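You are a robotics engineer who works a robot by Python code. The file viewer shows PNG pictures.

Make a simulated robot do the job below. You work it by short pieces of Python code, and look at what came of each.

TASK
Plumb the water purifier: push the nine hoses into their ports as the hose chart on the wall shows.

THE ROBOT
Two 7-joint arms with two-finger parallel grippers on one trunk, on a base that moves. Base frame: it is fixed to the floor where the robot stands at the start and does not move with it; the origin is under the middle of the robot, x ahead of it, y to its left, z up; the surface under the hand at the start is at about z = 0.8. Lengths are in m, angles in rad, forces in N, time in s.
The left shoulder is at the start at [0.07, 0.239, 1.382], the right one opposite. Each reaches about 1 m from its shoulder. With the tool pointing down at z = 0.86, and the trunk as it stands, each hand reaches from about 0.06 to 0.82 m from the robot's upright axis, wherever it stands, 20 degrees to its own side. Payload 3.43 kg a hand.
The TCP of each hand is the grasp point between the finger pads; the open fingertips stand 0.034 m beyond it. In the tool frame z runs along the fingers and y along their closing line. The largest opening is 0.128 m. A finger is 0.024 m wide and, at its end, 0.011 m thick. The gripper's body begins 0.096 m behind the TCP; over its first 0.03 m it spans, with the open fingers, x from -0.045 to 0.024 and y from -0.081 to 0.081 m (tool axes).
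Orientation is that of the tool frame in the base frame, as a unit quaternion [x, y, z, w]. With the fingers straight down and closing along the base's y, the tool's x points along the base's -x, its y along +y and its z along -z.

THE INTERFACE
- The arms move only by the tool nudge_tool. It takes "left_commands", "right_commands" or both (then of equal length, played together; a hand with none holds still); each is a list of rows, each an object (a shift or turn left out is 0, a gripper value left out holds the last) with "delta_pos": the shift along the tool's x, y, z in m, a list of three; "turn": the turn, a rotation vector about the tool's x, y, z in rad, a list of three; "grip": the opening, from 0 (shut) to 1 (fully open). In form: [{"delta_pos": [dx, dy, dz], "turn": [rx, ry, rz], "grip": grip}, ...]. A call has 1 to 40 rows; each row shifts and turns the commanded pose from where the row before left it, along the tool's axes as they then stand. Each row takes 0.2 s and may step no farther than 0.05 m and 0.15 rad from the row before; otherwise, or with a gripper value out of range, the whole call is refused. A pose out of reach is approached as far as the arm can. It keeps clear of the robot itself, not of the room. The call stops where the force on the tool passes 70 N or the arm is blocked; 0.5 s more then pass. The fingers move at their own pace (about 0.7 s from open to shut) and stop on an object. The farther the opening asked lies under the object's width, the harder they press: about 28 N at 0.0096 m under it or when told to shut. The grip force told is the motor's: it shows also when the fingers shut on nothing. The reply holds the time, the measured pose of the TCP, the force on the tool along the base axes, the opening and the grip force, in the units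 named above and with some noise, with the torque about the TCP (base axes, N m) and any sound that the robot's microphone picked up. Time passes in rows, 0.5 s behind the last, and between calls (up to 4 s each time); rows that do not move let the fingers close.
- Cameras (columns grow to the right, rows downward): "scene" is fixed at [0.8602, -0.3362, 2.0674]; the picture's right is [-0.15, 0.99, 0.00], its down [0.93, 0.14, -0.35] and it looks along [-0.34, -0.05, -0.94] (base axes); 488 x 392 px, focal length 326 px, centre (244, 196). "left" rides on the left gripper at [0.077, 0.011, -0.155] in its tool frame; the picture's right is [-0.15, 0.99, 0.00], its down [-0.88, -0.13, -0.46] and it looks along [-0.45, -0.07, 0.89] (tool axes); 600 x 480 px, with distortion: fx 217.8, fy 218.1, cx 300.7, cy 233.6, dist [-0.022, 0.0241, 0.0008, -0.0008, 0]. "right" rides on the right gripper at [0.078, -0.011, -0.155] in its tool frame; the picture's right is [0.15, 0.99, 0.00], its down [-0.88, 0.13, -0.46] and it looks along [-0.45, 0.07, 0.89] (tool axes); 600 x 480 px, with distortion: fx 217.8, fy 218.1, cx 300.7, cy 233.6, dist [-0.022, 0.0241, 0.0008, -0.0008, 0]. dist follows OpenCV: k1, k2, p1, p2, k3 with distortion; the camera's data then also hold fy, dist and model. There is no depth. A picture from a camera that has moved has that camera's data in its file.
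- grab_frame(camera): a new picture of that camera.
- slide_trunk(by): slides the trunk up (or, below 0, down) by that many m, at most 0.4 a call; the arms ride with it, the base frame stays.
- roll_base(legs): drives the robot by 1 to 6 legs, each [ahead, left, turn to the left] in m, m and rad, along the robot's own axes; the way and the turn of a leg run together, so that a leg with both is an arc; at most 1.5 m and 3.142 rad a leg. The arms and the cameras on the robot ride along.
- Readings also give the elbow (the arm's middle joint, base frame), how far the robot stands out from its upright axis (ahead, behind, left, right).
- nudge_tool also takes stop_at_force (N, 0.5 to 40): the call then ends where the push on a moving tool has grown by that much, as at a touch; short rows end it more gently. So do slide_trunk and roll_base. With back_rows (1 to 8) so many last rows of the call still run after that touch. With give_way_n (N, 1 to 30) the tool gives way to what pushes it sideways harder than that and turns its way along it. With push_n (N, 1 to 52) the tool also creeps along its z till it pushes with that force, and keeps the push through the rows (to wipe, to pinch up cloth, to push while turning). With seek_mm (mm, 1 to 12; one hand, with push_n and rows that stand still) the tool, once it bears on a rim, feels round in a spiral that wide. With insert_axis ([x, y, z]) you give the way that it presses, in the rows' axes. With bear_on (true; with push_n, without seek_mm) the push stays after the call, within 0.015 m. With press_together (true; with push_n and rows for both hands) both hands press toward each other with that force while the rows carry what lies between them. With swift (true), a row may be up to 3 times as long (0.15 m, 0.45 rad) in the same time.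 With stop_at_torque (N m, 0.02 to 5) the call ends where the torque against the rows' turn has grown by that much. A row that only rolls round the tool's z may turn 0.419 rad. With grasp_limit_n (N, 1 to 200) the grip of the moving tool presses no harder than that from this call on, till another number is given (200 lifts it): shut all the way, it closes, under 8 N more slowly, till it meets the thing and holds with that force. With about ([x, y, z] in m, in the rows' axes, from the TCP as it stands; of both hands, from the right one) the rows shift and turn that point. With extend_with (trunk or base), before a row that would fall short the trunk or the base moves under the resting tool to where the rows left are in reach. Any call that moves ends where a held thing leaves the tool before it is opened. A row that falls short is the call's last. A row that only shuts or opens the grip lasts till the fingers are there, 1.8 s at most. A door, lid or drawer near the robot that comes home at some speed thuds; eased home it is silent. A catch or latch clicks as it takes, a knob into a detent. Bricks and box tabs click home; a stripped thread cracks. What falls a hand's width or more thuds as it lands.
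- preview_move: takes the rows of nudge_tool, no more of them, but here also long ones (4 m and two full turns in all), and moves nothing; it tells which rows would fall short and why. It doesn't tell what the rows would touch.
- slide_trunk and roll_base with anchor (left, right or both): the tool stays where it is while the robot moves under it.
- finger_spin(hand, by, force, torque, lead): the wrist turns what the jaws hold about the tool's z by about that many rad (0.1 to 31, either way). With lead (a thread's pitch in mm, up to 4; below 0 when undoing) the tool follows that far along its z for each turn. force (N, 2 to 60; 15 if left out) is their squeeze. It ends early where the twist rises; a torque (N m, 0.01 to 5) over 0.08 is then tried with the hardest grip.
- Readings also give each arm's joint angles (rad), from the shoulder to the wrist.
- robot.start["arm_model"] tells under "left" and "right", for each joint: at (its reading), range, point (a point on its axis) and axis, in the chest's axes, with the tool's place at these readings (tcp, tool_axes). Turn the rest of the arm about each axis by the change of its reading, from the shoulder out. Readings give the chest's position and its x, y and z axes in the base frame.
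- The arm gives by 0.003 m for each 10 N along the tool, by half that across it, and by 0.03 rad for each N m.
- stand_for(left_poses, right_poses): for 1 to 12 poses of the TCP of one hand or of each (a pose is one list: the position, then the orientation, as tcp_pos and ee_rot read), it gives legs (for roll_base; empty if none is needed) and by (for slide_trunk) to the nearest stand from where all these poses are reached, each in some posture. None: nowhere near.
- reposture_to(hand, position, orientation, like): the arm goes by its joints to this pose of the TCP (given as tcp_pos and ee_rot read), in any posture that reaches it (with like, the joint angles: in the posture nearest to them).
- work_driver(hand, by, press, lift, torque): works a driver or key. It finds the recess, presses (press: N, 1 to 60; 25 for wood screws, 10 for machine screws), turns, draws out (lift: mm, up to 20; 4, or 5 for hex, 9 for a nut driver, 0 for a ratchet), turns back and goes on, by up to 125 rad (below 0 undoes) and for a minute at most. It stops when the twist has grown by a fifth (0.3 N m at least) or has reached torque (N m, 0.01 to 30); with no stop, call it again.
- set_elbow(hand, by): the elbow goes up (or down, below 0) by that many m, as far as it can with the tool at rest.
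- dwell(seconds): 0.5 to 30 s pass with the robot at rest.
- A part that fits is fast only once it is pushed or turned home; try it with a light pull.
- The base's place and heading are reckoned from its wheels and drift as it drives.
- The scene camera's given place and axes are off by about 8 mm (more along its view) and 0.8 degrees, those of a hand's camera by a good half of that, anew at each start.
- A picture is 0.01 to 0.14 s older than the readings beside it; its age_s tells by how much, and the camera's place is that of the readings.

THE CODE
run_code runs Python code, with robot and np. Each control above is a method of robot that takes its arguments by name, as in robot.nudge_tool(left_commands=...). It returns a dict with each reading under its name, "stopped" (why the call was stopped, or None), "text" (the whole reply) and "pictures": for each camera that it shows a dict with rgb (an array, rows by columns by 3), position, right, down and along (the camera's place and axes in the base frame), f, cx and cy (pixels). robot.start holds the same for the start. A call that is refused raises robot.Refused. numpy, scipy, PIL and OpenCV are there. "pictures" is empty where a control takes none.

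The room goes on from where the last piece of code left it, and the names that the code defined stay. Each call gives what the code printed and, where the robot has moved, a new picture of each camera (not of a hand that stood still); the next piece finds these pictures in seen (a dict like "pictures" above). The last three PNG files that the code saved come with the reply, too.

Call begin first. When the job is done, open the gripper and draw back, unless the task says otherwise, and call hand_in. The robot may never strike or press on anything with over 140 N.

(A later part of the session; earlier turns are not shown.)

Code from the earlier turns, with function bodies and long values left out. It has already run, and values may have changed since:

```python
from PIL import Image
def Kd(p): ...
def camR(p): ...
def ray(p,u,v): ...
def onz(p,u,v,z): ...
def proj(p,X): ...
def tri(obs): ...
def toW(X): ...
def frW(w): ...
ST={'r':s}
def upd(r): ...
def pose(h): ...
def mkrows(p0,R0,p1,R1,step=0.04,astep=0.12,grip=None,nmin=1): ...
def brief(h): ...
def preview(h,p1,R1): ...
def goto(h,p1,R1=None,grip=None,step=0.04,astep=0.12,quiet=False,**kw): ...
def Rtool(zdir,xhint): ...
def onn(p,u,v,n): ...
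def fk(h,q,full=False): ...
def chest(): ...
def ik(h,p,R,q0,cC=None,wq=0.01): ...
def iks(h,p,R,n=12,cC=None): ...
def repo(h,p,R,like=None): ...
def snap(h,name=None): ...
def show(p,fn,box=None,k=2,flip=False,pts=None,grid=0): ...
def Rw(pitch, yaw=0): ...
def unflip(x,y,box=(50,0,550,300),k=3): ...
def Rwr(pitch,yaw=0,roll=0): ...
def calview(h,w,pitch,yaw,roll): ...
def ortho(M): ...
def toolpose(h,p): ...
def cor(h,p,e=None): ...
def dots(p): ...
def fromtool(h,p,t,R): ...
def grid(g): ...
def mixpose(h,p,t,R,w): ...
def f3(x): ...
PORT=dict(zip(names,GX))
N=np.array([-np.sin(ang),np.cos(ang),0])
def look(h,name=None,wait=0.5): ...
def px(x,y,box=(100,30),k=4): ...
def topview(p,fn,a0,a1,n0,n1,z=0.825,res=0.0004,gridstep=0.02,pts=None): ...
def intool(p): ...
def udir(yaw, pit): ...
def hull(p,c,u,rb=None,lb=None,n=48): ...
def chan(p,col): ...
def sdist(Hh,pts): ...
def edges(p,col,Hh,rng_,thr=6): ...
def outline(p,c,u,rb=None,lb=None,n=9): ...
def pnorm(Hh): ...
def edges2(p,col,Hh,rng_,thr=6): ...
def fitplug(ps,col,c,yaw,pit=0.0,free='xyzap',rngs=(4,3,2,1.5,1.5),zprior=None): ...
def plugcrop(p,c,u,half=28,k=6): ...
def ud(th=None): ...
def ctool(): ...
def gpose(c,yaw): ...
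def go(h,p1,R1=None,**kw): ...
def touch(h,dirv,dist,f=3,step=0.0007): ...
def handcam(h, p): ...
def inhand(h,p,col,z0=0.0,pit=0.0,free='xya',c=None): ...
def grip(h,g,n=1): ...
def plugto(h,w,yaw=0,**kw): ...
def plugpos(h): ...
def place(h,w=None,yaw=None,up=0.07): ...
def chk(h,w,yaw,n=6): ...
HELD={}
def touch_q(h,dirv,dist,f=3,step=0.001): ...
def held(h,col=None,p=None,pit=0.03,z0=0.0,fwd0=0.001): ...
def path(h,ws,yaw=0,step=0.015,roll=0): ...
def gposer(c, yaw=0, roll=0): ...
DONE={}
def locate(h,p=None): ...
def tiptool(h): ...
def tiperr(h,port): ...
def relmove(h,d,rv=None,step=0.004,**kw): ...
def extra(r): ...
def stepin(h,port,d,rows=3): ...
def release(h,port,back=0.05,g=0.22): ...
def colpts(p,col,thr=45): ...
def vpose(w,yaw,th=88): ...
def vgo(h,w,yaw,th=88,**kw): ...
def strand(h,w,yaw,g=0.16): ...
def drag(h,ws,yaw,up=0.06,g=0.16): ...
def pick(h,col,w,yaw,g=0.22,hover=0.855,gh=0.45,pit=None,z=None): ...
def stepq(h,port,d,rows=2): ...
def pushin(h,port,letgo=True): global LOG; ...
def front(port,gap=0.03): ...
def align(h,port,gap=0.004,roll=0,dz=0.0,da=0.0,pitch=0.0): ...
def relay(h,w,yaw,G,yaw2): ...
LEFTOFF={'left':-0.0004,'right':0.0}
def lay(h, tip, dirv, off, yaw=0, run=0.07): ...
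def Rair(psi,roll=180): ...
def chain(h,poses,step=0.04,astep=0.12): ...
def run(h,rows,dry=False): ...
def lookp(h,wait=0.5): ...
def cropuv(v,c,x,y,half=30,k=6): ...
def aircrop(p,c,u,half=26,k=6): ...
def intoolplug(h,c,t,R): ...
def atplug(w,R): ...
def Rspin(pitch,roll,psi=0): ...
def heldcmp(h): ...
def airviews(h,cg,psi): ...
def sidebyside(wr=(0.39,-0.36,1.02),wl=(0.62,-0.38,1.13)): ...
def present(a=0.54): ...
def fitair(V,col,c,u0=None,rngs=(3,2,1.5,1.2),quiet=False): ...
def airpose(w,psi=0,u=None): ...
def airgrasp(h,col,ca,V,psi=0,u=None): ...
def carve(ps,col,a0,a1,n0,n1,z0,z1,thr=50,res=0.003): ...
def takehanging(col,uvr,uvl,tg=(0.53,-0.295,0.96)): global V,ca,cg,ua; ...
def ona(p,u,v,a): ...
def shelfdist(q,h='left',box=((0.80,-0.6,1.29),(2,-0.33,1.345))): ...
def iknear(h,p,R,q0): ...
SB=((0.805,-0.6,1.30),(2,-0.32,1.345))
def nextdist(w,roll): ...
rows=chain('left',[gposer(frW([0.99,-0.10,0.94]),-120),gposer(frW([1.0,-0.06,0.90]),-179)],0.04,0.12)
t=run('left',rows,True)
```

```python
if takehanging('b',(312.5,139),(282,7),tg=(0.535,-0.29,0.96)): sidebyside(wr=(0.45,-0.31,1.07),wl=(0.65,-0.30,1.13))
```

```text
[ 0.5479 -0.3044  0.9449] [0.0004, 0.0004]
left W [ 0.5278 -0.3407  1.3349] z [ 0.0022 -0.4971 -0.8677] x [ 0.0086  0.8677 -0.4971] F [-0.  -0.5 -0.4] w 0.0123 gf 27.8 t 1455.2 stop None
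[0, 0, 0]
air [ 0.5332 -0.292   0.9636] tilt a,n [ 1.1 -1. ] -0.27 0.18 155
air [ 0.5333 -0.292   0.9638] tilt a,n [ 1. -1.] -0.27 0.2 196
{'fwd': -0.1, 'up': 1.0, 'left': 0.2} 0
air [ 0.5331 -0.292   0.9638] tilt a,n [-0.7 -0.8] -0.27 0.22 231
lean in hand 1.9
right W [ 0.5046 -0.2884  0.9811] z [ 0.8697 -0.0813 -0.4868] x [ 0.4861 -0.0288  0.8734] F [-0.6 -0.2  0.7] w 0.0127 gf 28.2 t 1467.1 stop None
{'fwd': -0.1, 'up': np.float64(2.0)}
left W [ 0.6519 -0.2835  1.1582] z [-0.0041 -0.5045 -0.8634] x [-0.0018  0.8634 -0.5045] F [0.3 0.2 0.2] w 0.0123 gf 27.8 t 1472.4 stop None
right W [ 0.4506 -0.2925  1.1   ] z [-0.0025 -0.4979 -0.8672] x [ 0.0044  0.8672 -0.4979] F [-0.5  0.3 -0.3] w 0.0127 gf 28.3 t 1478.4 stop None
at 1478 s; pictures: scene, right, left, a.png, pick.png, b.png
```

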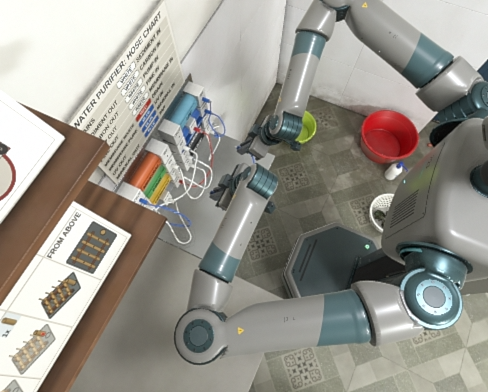

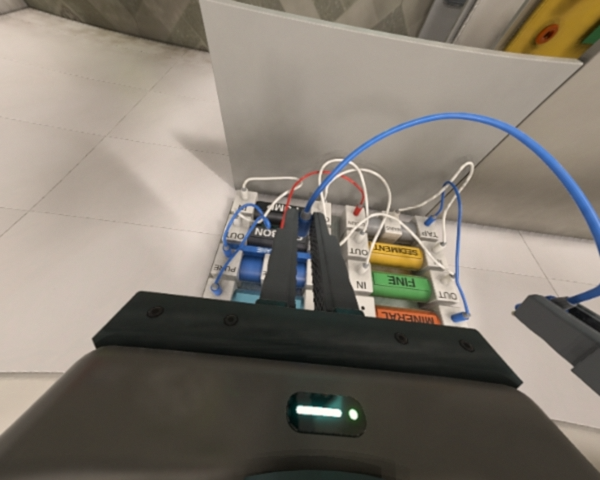

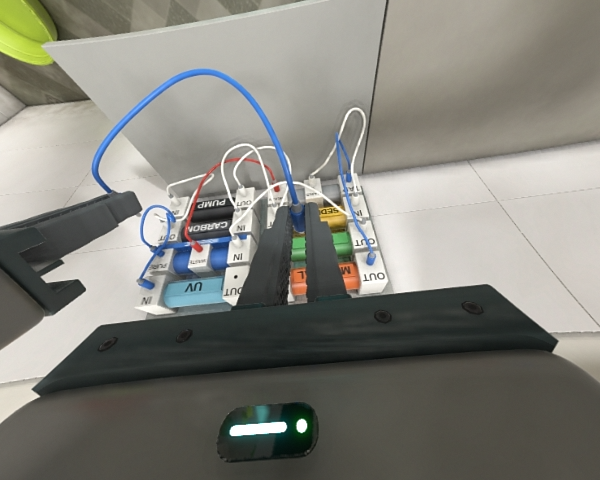

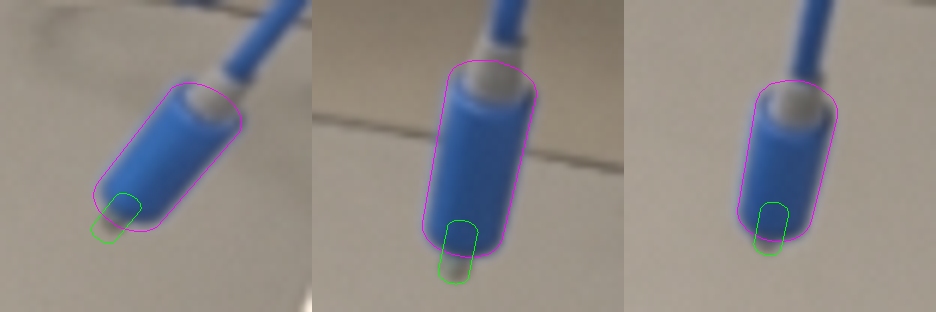

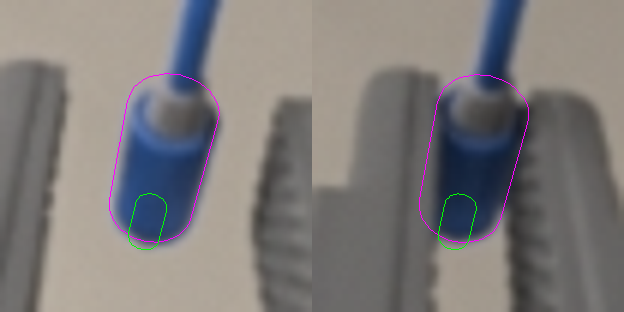

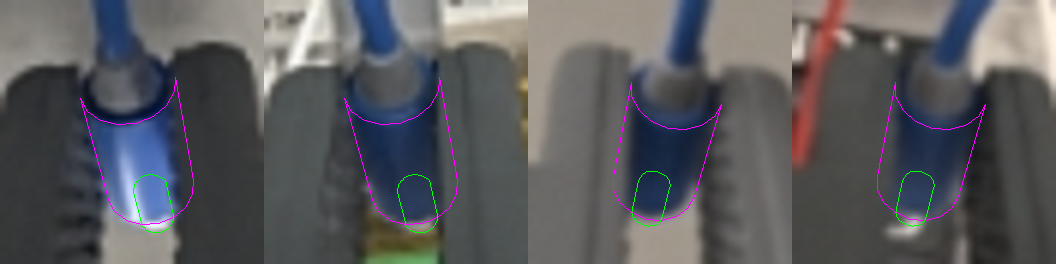

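```python
path('left',[[0.70,-0.33,1.11]],step=0.02)
path('right',[[0.495,-0.37,1.10,0,-5],[0.504,-0.44,1.092,0,-5],front('UV_OUT')+[0,-5]],step=0.015)
align('right','UV_OUT',roll=-5);ok=pushin('right','UV_OUT');print(ok)
if ok:
    path('right',[[0.49,-0.39,1.19,0,-5],[0.26,-0.28,1.19]],step=0.025)
    path('left',[[0.60,-0.35,1.11,0,-10],[0.584,-0.42,1.095,0,-10]],step=0.015)
    if nextdist(front('MIN_IN',-0.009),-10)>0.08:
        path('left',[front('MIN_IN')+[0,-10]],step=0.015)
        align('left','MIN_IN',roll=-10);print(pushin('left','MIN_IN'))
```

```text
left W [ 0.6977 -0.3148  1.1398] z [ 0.0006 -0.4973 -0.8676] x [ 0.0036  0.8676 -0.4973] F [-0.9 -0.4  0.5] w 0.0123 gf 27.7 t 1480.4 stop None
right W [ 0.5032 -0.4438  1.1157] z [ 0.0774 -0.5042 -0.8601] x [ 0.0414  0.8636 -0.5025] F [0.7 0.1 0.3] w 0.0127 gf 28.3 t 1483.7 stop None
  align [([1.4, 31.7, 2.7], 1), ([-0.2, 3.3, -0.2], 1)]
  first touch [ 0.3 -1.8  0. ] [-0.5  0.3  0.1] []
  push [(np.float64(-1.9), [-3.0, 3.0, 2.0]), (np.float64(-1.8), [-1.0, 7.0, 3.0]), (np.float64(-2.8), [-3.0, 9.0, 2.0]), (np.float64(-3.7), [-3.0, 10.0, 1.0]), (np.float64(-4.0), [-4.0, 12.0, 1.0]), (np.float64(-8.0), [-2.0, 9.0, 1.0], ['heard: snap']), (np.float64(-8.3), [-3.0, 10.0, 2.0]), (np.float64(-8.0), [-2.0, 13.0, 2.0]), (np.float64(-8.1), [-4.0, 16.0, 4.0])]
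  pull [(np.float64(-8.2), [-1.0, -1.0, 1.0]), (np.float64(-7.9), [-0.0, -3.0, 2.0])] True
  again [(np.float64(-7.5), [-1.0, 1.0, 1.0]), (np.float64(-7.5), [-2.0, 4.0, 3.0]), (np.float64(-7.4), [-1.0, 9.0, 3.0])]
True
right W [ 0.2569 -0.2643  1.2181] z [ 0.007  -0.5046 -0.8633] x [-0.0046  0.8633 -0.5046] F [ 0.1  0.8 -0.7] w 0.0275 gf 0.0 t 1508.7 stop None
left W [ 0.5788 -0.4024  1.1241] z [ 0.1458 -0.5012 -0.853 ] x [ 0.0851  0.8654 -0.4939] F [-0.5  0.7  0. ] w 0.0123 gf 27.9 t 1512.2 stop None
  now [0.115 0.25 ] next [ 1.47  0.25 -1.58  1.37  0.93 -1.44  1.12] (array([0.098, 0.254]), array([ 0.83, -0.19,  1.34]), array([ 0.54, -0.37,  1.32]))
left W [ 0.58   -0.4458  1.1141] z [ 0.152  -0.4993 -0.853 ] x [ 0.0883  0.8664 -0.4915] F [ 0.3  0.1 -0.9] w 0.0123 gf 27.7 t 1513.4 stop None
  align [([0.6, 29.6, -0.2], 0), ([0.0, 3.4, 1.4], 0), ([0.1, 3.4, 1.4], 0), ([1.3, 4.0, -0.3], 0), ([0.5, 4.4, -0.6], 0)]
  first touch [ 1.  -3.6 -1.4] [0.5 3.1 1.1] []
  push [(np.float64(-3.7), [3.0, 6.0, 1.0]), (np.float64(-4.1), [2.0, 9.0, 2.0]), (np.float64(-5.0), [3.0, 10.0, 1.0]), (np.float64(-5.9), [2.0, 12.0, 1.0]), (np.float64(-9.3), [2.0, 9.0, 1.0], ['heard: snap']), (np.float64(-9.1), [2.0, 11.0, 0.0]), (np.float64(-9.0), [1.0, 13.0, 1.0]), (np.float64(-9.3), [1.0, 16.0, 2.0])]
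  pull [(np.float64(-9.0), [3.0, -2.0, 1.0]), (np.float64(-9.1), [2.0, -7.0, 1.0])] True
  again [(np.float64(-9.0), [1.0, -3.0, 1.0]), (np.float64(-9.4), [1.0, 3.0, 0.0]), (np.float64(-9.3), [2.0, 8.0, 1.0])]
True
at 1537 s; pictures: scene, right, left
```

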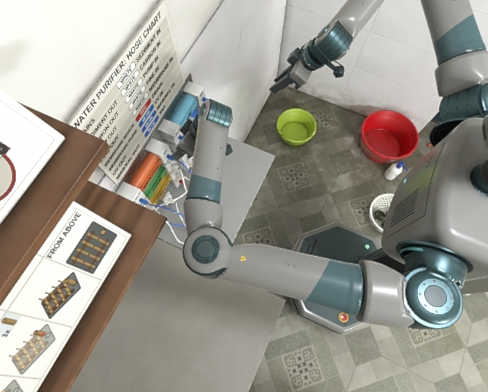

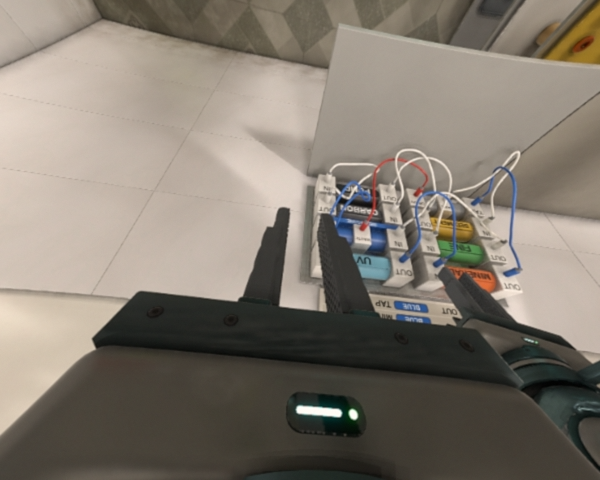

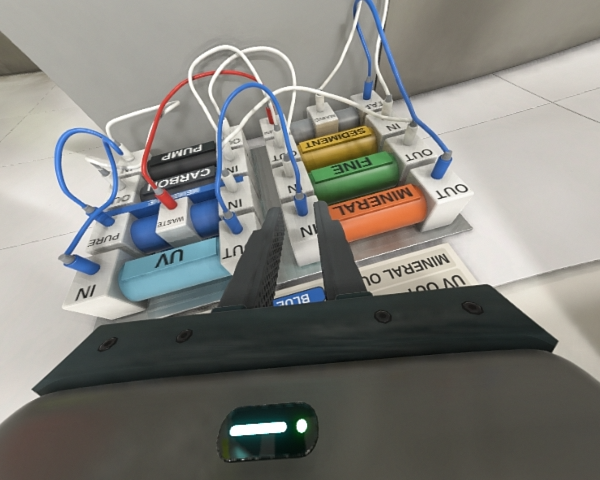

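```python
r=path('left',[[0.57,-0.37,1.17,0,-5],[0.62,-0.28,1.12,0,0]],step=0.025)
grip('left',1.0); grip('right',1.0)
print(DONE)
print({k:np.round(toW(v),3) for k,v in PORT.items()})
```

```text
left W [ 0.6222 -0.2638  1.1485] z [ 0.0002 -0.5047 -0.8633] x [ 0.0097  0.8632 -0.5047] F [0.4 0.  0.8] w 0.0284 gf 0.1 t 1539.5 stop None
left W [ 0.622  -0.2636  1.1484] z [ 0.0006 -0.5025 -0.8646] x [ 0.0069  0.8646 -0.5025] F [ 0.5 -0.  -0.6] w 0.1279 gf 0.1 t 1540.9 stop None
right W [ 0.2578 -0.2642  1.2182] z [ 0.0097 -0.5016 -0.865 ] x [-0.0056  0.865  -0.5017] F [-0.5 -0.8 -0.1] w 0.1277 gf 0.1 t 1541.9 stop None
{'TAP': 'b', 'SED_IN': 'w', 'MAINS': 'w', 'PUMP_IN': 'w', 'CARB_OUT': 'w', 'PURE': 'b', 'UV_IN': 'b', 'DRAIN': 'r', 'WASTE': 'r', 'PUMP_OUT': 'w', 'FINE_IN': 'w', 'SED_OUT': 'w', 'CARB_IN': 'w', 'MEM_IN': 'w', 'FINE_OUT': 'w', 'MIN_OUT': 'b', 'UV_OUT': 'b', 'MIN_IN': 'b'}
{'MIN_OUT': array([ 0.754, -0.515,  1.086]), 'FINE_OUT': array([ 0.754, -0.515,  1.016]), 'FINE_IN': array([ 0.584, -0.515,  1.016]), 'MEM_IN': array([ 0.504, -0.515,  1.016]), 'WASTE': array([ 0.419, -0.515,  1.016]), 'PURE': array([ 0.334, -0.515,  1.016]), 'SED_IN': array([ 0.754, -0.515,  0.946]), 'SED_OUT': array([ 0.584, -0.515,  0.946]), 'CARB_IN': array([ 0.504, -0.515,  0.946]), 'CARB_OUT': array([ 0.334, -0.515,  0.946]), 'MAINS': array([ 0.669, -0.515,  0.876]), 'DRAIN': array([ 0.584, -0.515,  0.876]), 'PUMP_OUT': array([ 0.504, -0.515,  0.876]), 'PUMP_IN': array([ 0.334, -0.515,  0.876]), 'MIN_IN': array([ 0.584, -0.515,  1.086]), 'UV_IN': array([ 0.334, -0.515,  1.086]), 'TAP': array([ 0.754, -0.515,  0.876]), 'UV_OUT': array([ 0.504, -0.515,  1.086])}
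at 1542 s; pictures: scene, right, left
```

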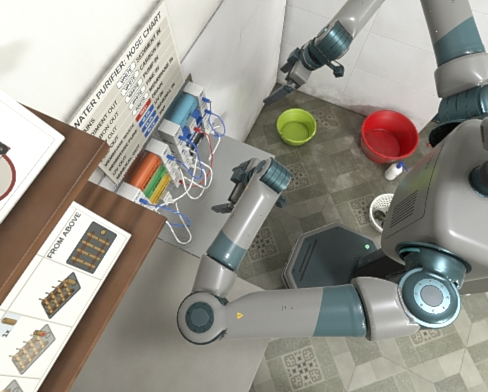

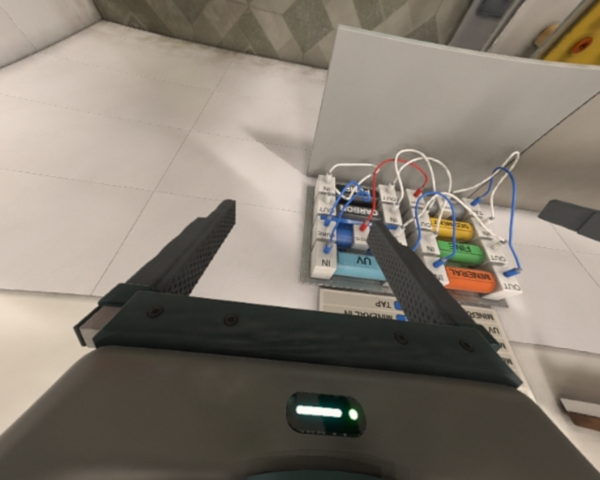

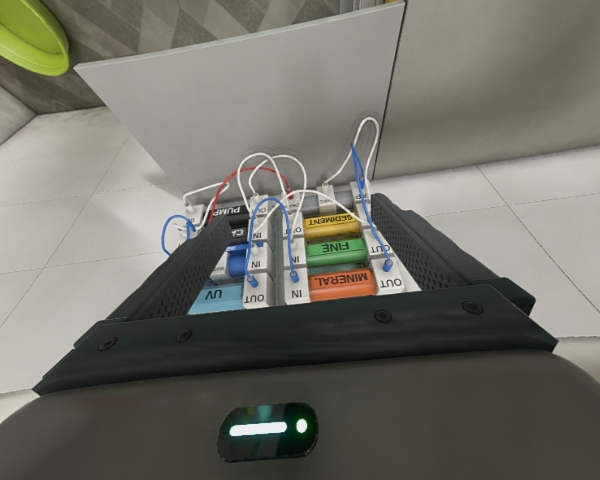

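```python
import inspect
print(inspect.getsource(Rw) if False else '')
go('left',frW([0.56,-0.29,1.12]),Rw(35,0))
p=look('left'); show(p,'a.png',(100,20,500,310),3,True)
pL=p
```

```text
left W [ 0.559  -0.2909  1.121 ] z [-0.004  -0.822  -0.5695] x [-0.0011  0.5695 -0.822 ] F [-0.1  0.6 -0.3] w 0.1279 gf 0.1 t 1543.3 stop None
at 1544 s; pictures: scene, left, a.png
```

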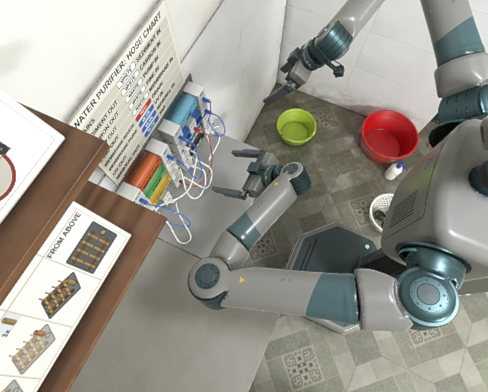

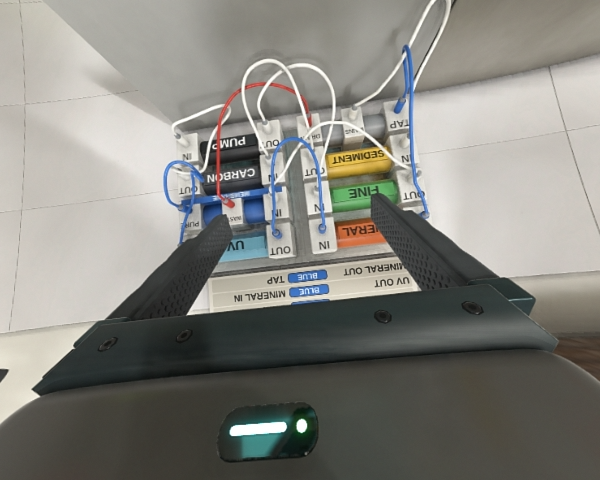

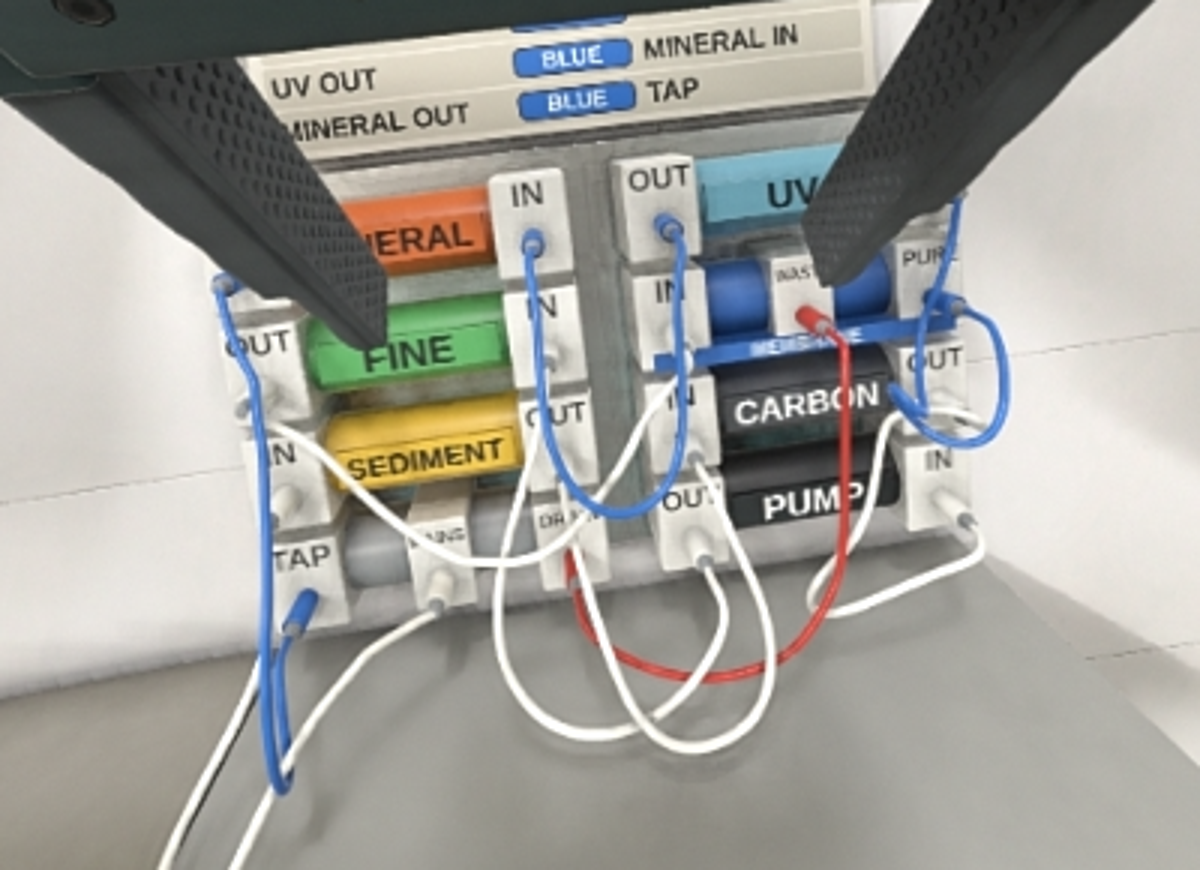

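```python
go('left',frW([0.56,-0.25,1.27]),Rw(15,0))
p=look('left'); show(p,'a.png',(130,40,470,310),3,True)
go('left',frW([0.56,-0.29,1.22]),Rw(45,0))
p=look('left'); show(p,'b.png',(130,40,470,310),3,True)
```

```text
left W [ 0.5615 -0.2496  1.2709] z [ 0.003  -0.9651 -0.2618] x [ 0.0007  0.2618 -0.9651] F [ 0.8 -0.2  0.1] w 0.1279 gf 0.0 t 1545.4 stop None
left W [ 0.5595 -0.2885  1.2195] z [-0.0053 -0.707  -0.7072] x [-0.0029  0.7072 -0.707 ] F [-0.1 -0.  -0.1] w 0.1279 gf 0.0 t 1547.5 stop None
at 1548 s; pictures: scene, left, a.png, b.png
```

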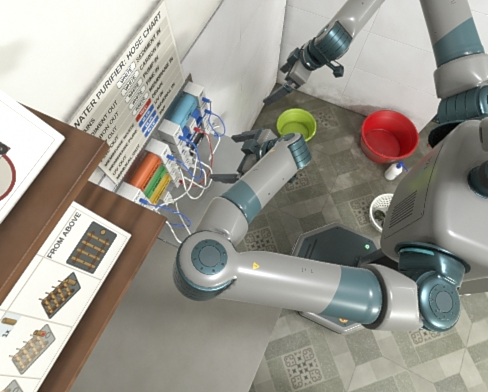

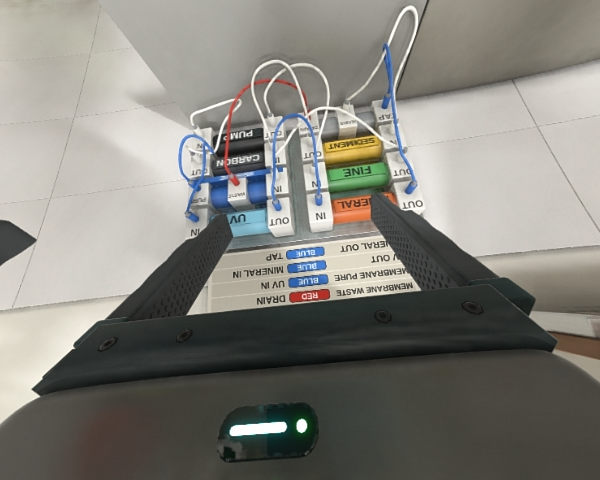

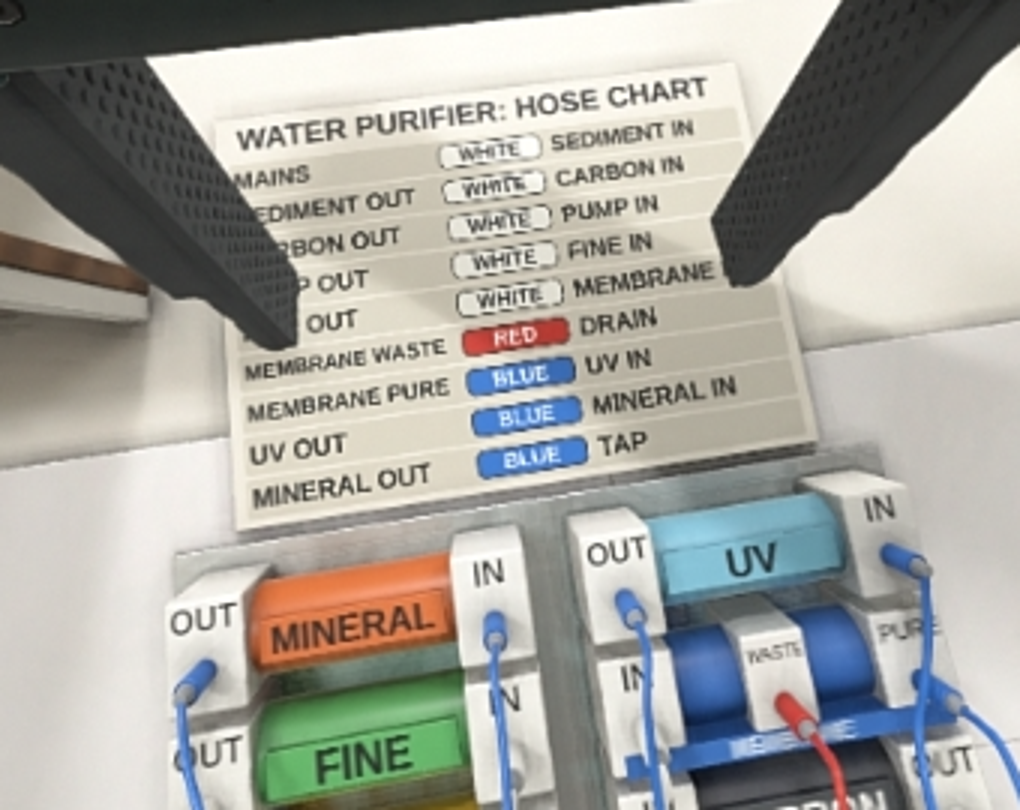

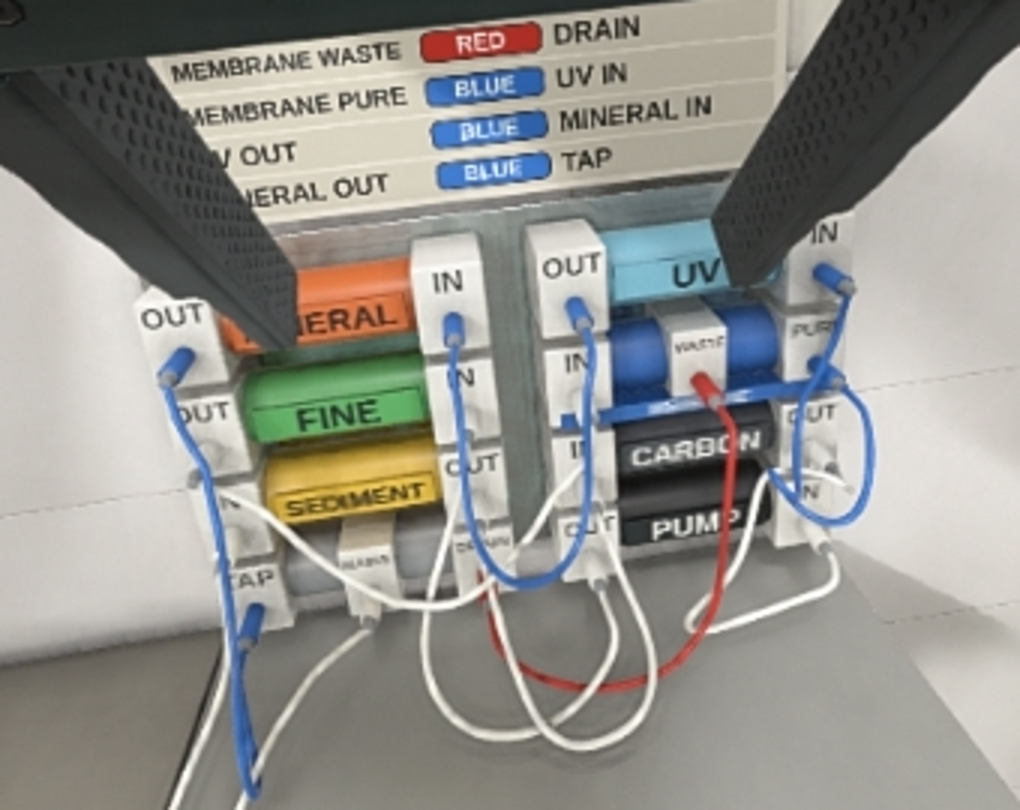

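```python
from PIL import Image, ImageDraw
import cv2
def pj(p,X):
    d=np.array(X)-np.array(p['position'])
    c=np.array([d@np.array(p['right']),d@np.array(p['down']),d@np.array(p['along'])])
    K=np.array([[217.8,0,300.7],[0,218.1,233.6],[0,0,1]])
    uv,_=cv2.projectPoints(c.reshape(1,3),np.zeros(3),np.zeros(3),K,np.array([-0.022,0.0241,0.0008,-0.0008,0]))
    return uv.ravel()
def sheet(p,keys,fn,hw=22,k=5):
    im=Image.fromarray(p['rgb']); n=len(keys); cols=5
    S=Image.new('RGB',(cols*2*hw*k,((n+cols-1)//cols)*2*hw*k))
    for i,key in enumerate(keys):
        u,v=pj(p,PORT[key]+N*0.012)
        c=im.crop((int(u-hw),int(v-hw),int(u+hw),int(v+hw))).resize((2*hw*k,2*hw*k),Image.LANCZOS).rotate(180)
        ImageDraw.Draw(c).text((3,3),key,fill=(255,0,0))
        S.paste(c,((i%cols)*2*hw*k,(i//cols)*2*hw*k))
    S.save(fn)
go('left',frW([0.62,-0.33,1.10]),Rw(55,0))
p1=look('left'); sheet(p1,['MIN_OUT','FINE_OUT','SED_IN','TAP','MAINS','MIN_IN','FINE_IN','SED_OUT','DRAIN','UV_OUT'],'a.png')
go('left',frW([0.44,-0.33,1.10]),Rw(55,0))
p2=look('left'); sheet(p2,['UV_IN','PURE','CARB_OUT','PUMP_IN','WASTE','MEM_IN','CARB_IN','PUMP_OUT','FINE_IN','SED_OUT','DRAIN','MIN_IN','UV_OUT'],'b.png')
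show(p2,'c.png',(120,60,480,320),3,True)
go('left',frW([0.62,-0.18,1.15]),Rw(55,0))
```

```text
left W [ 0.6209 -0.3287  1.0985] z [ 0.0023 -0.5717 -0.8205] x [-0.0023  0.8205 -0.5717] F [ 0.   0.2 -0.3] w 0.1279 gf 0.1 t 1549.6 stop None
left W [ 0.4401 -0.332   1.1014] z [ 0.0055 -0.5711 -0.8209] x [-0.003   0.8209 -0.5711] F [ 0.1 -0.2  0.5] w 0.1279 gf 0.0 t 1551.6 stop None
left W [ 0.6163 -0.1843  1.1494] z [-0.0037 -0.5758 -0.8176] x [ 0.0051  0.8175 -0.5759] F [ 0.6 -0.3  0.5] w 0.1279 gf 0.1 t 1554.1 stop None
  ! left hand out of reach, approached as far as the arm can: row 7 (row 7: joint 4 at its end (1 is at the shoulder); short by 0.007 m and 0.0 rad)
at 1554 s; pictures: scene, left, a.png, b.png, c.png
```

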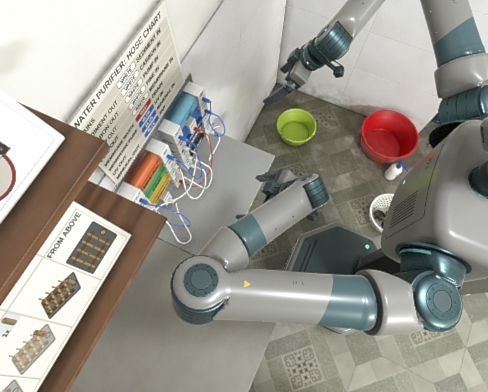

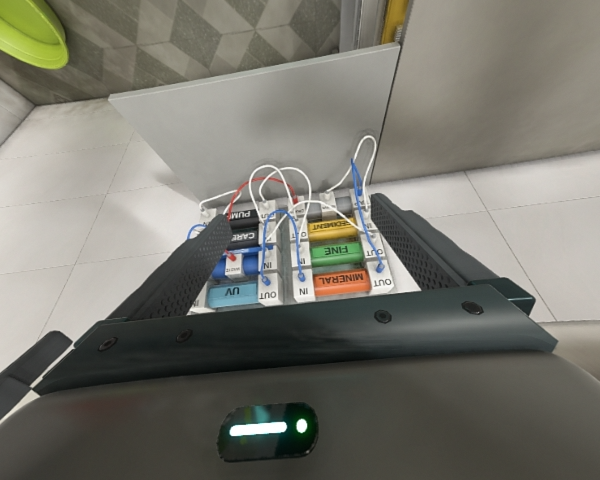

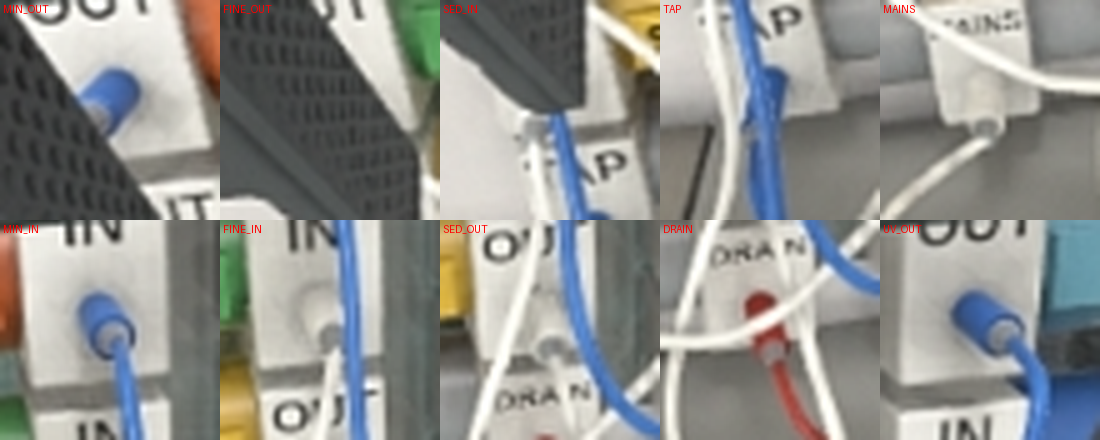

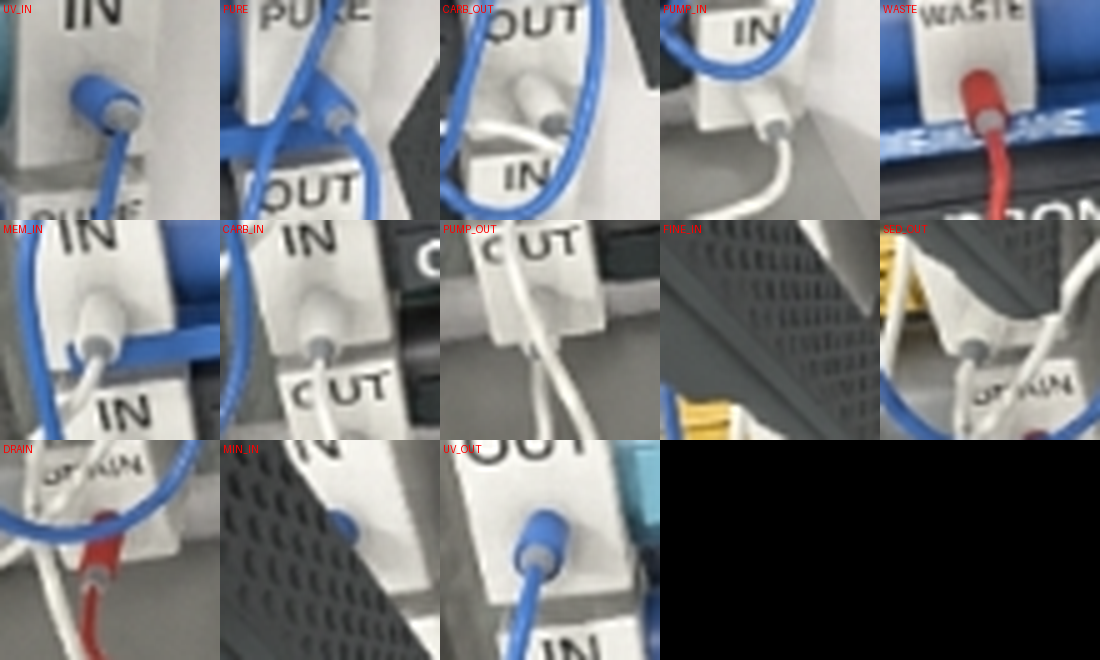

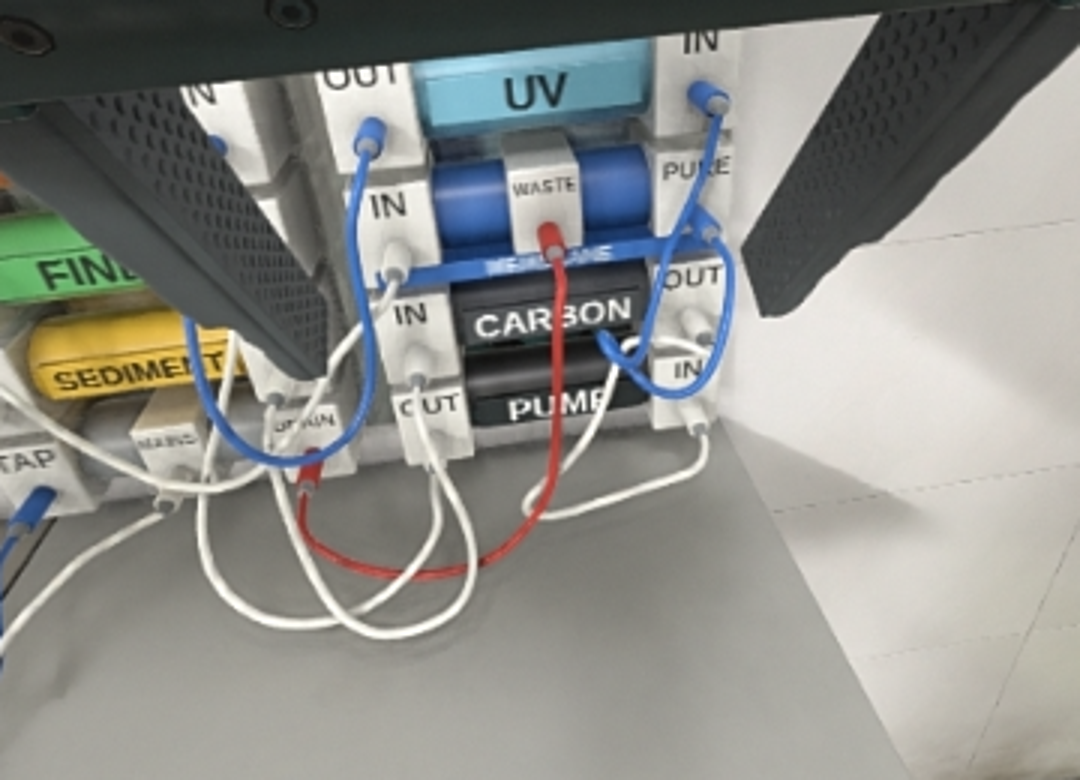

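Request:
hand_in()

```text
Handed in.
```

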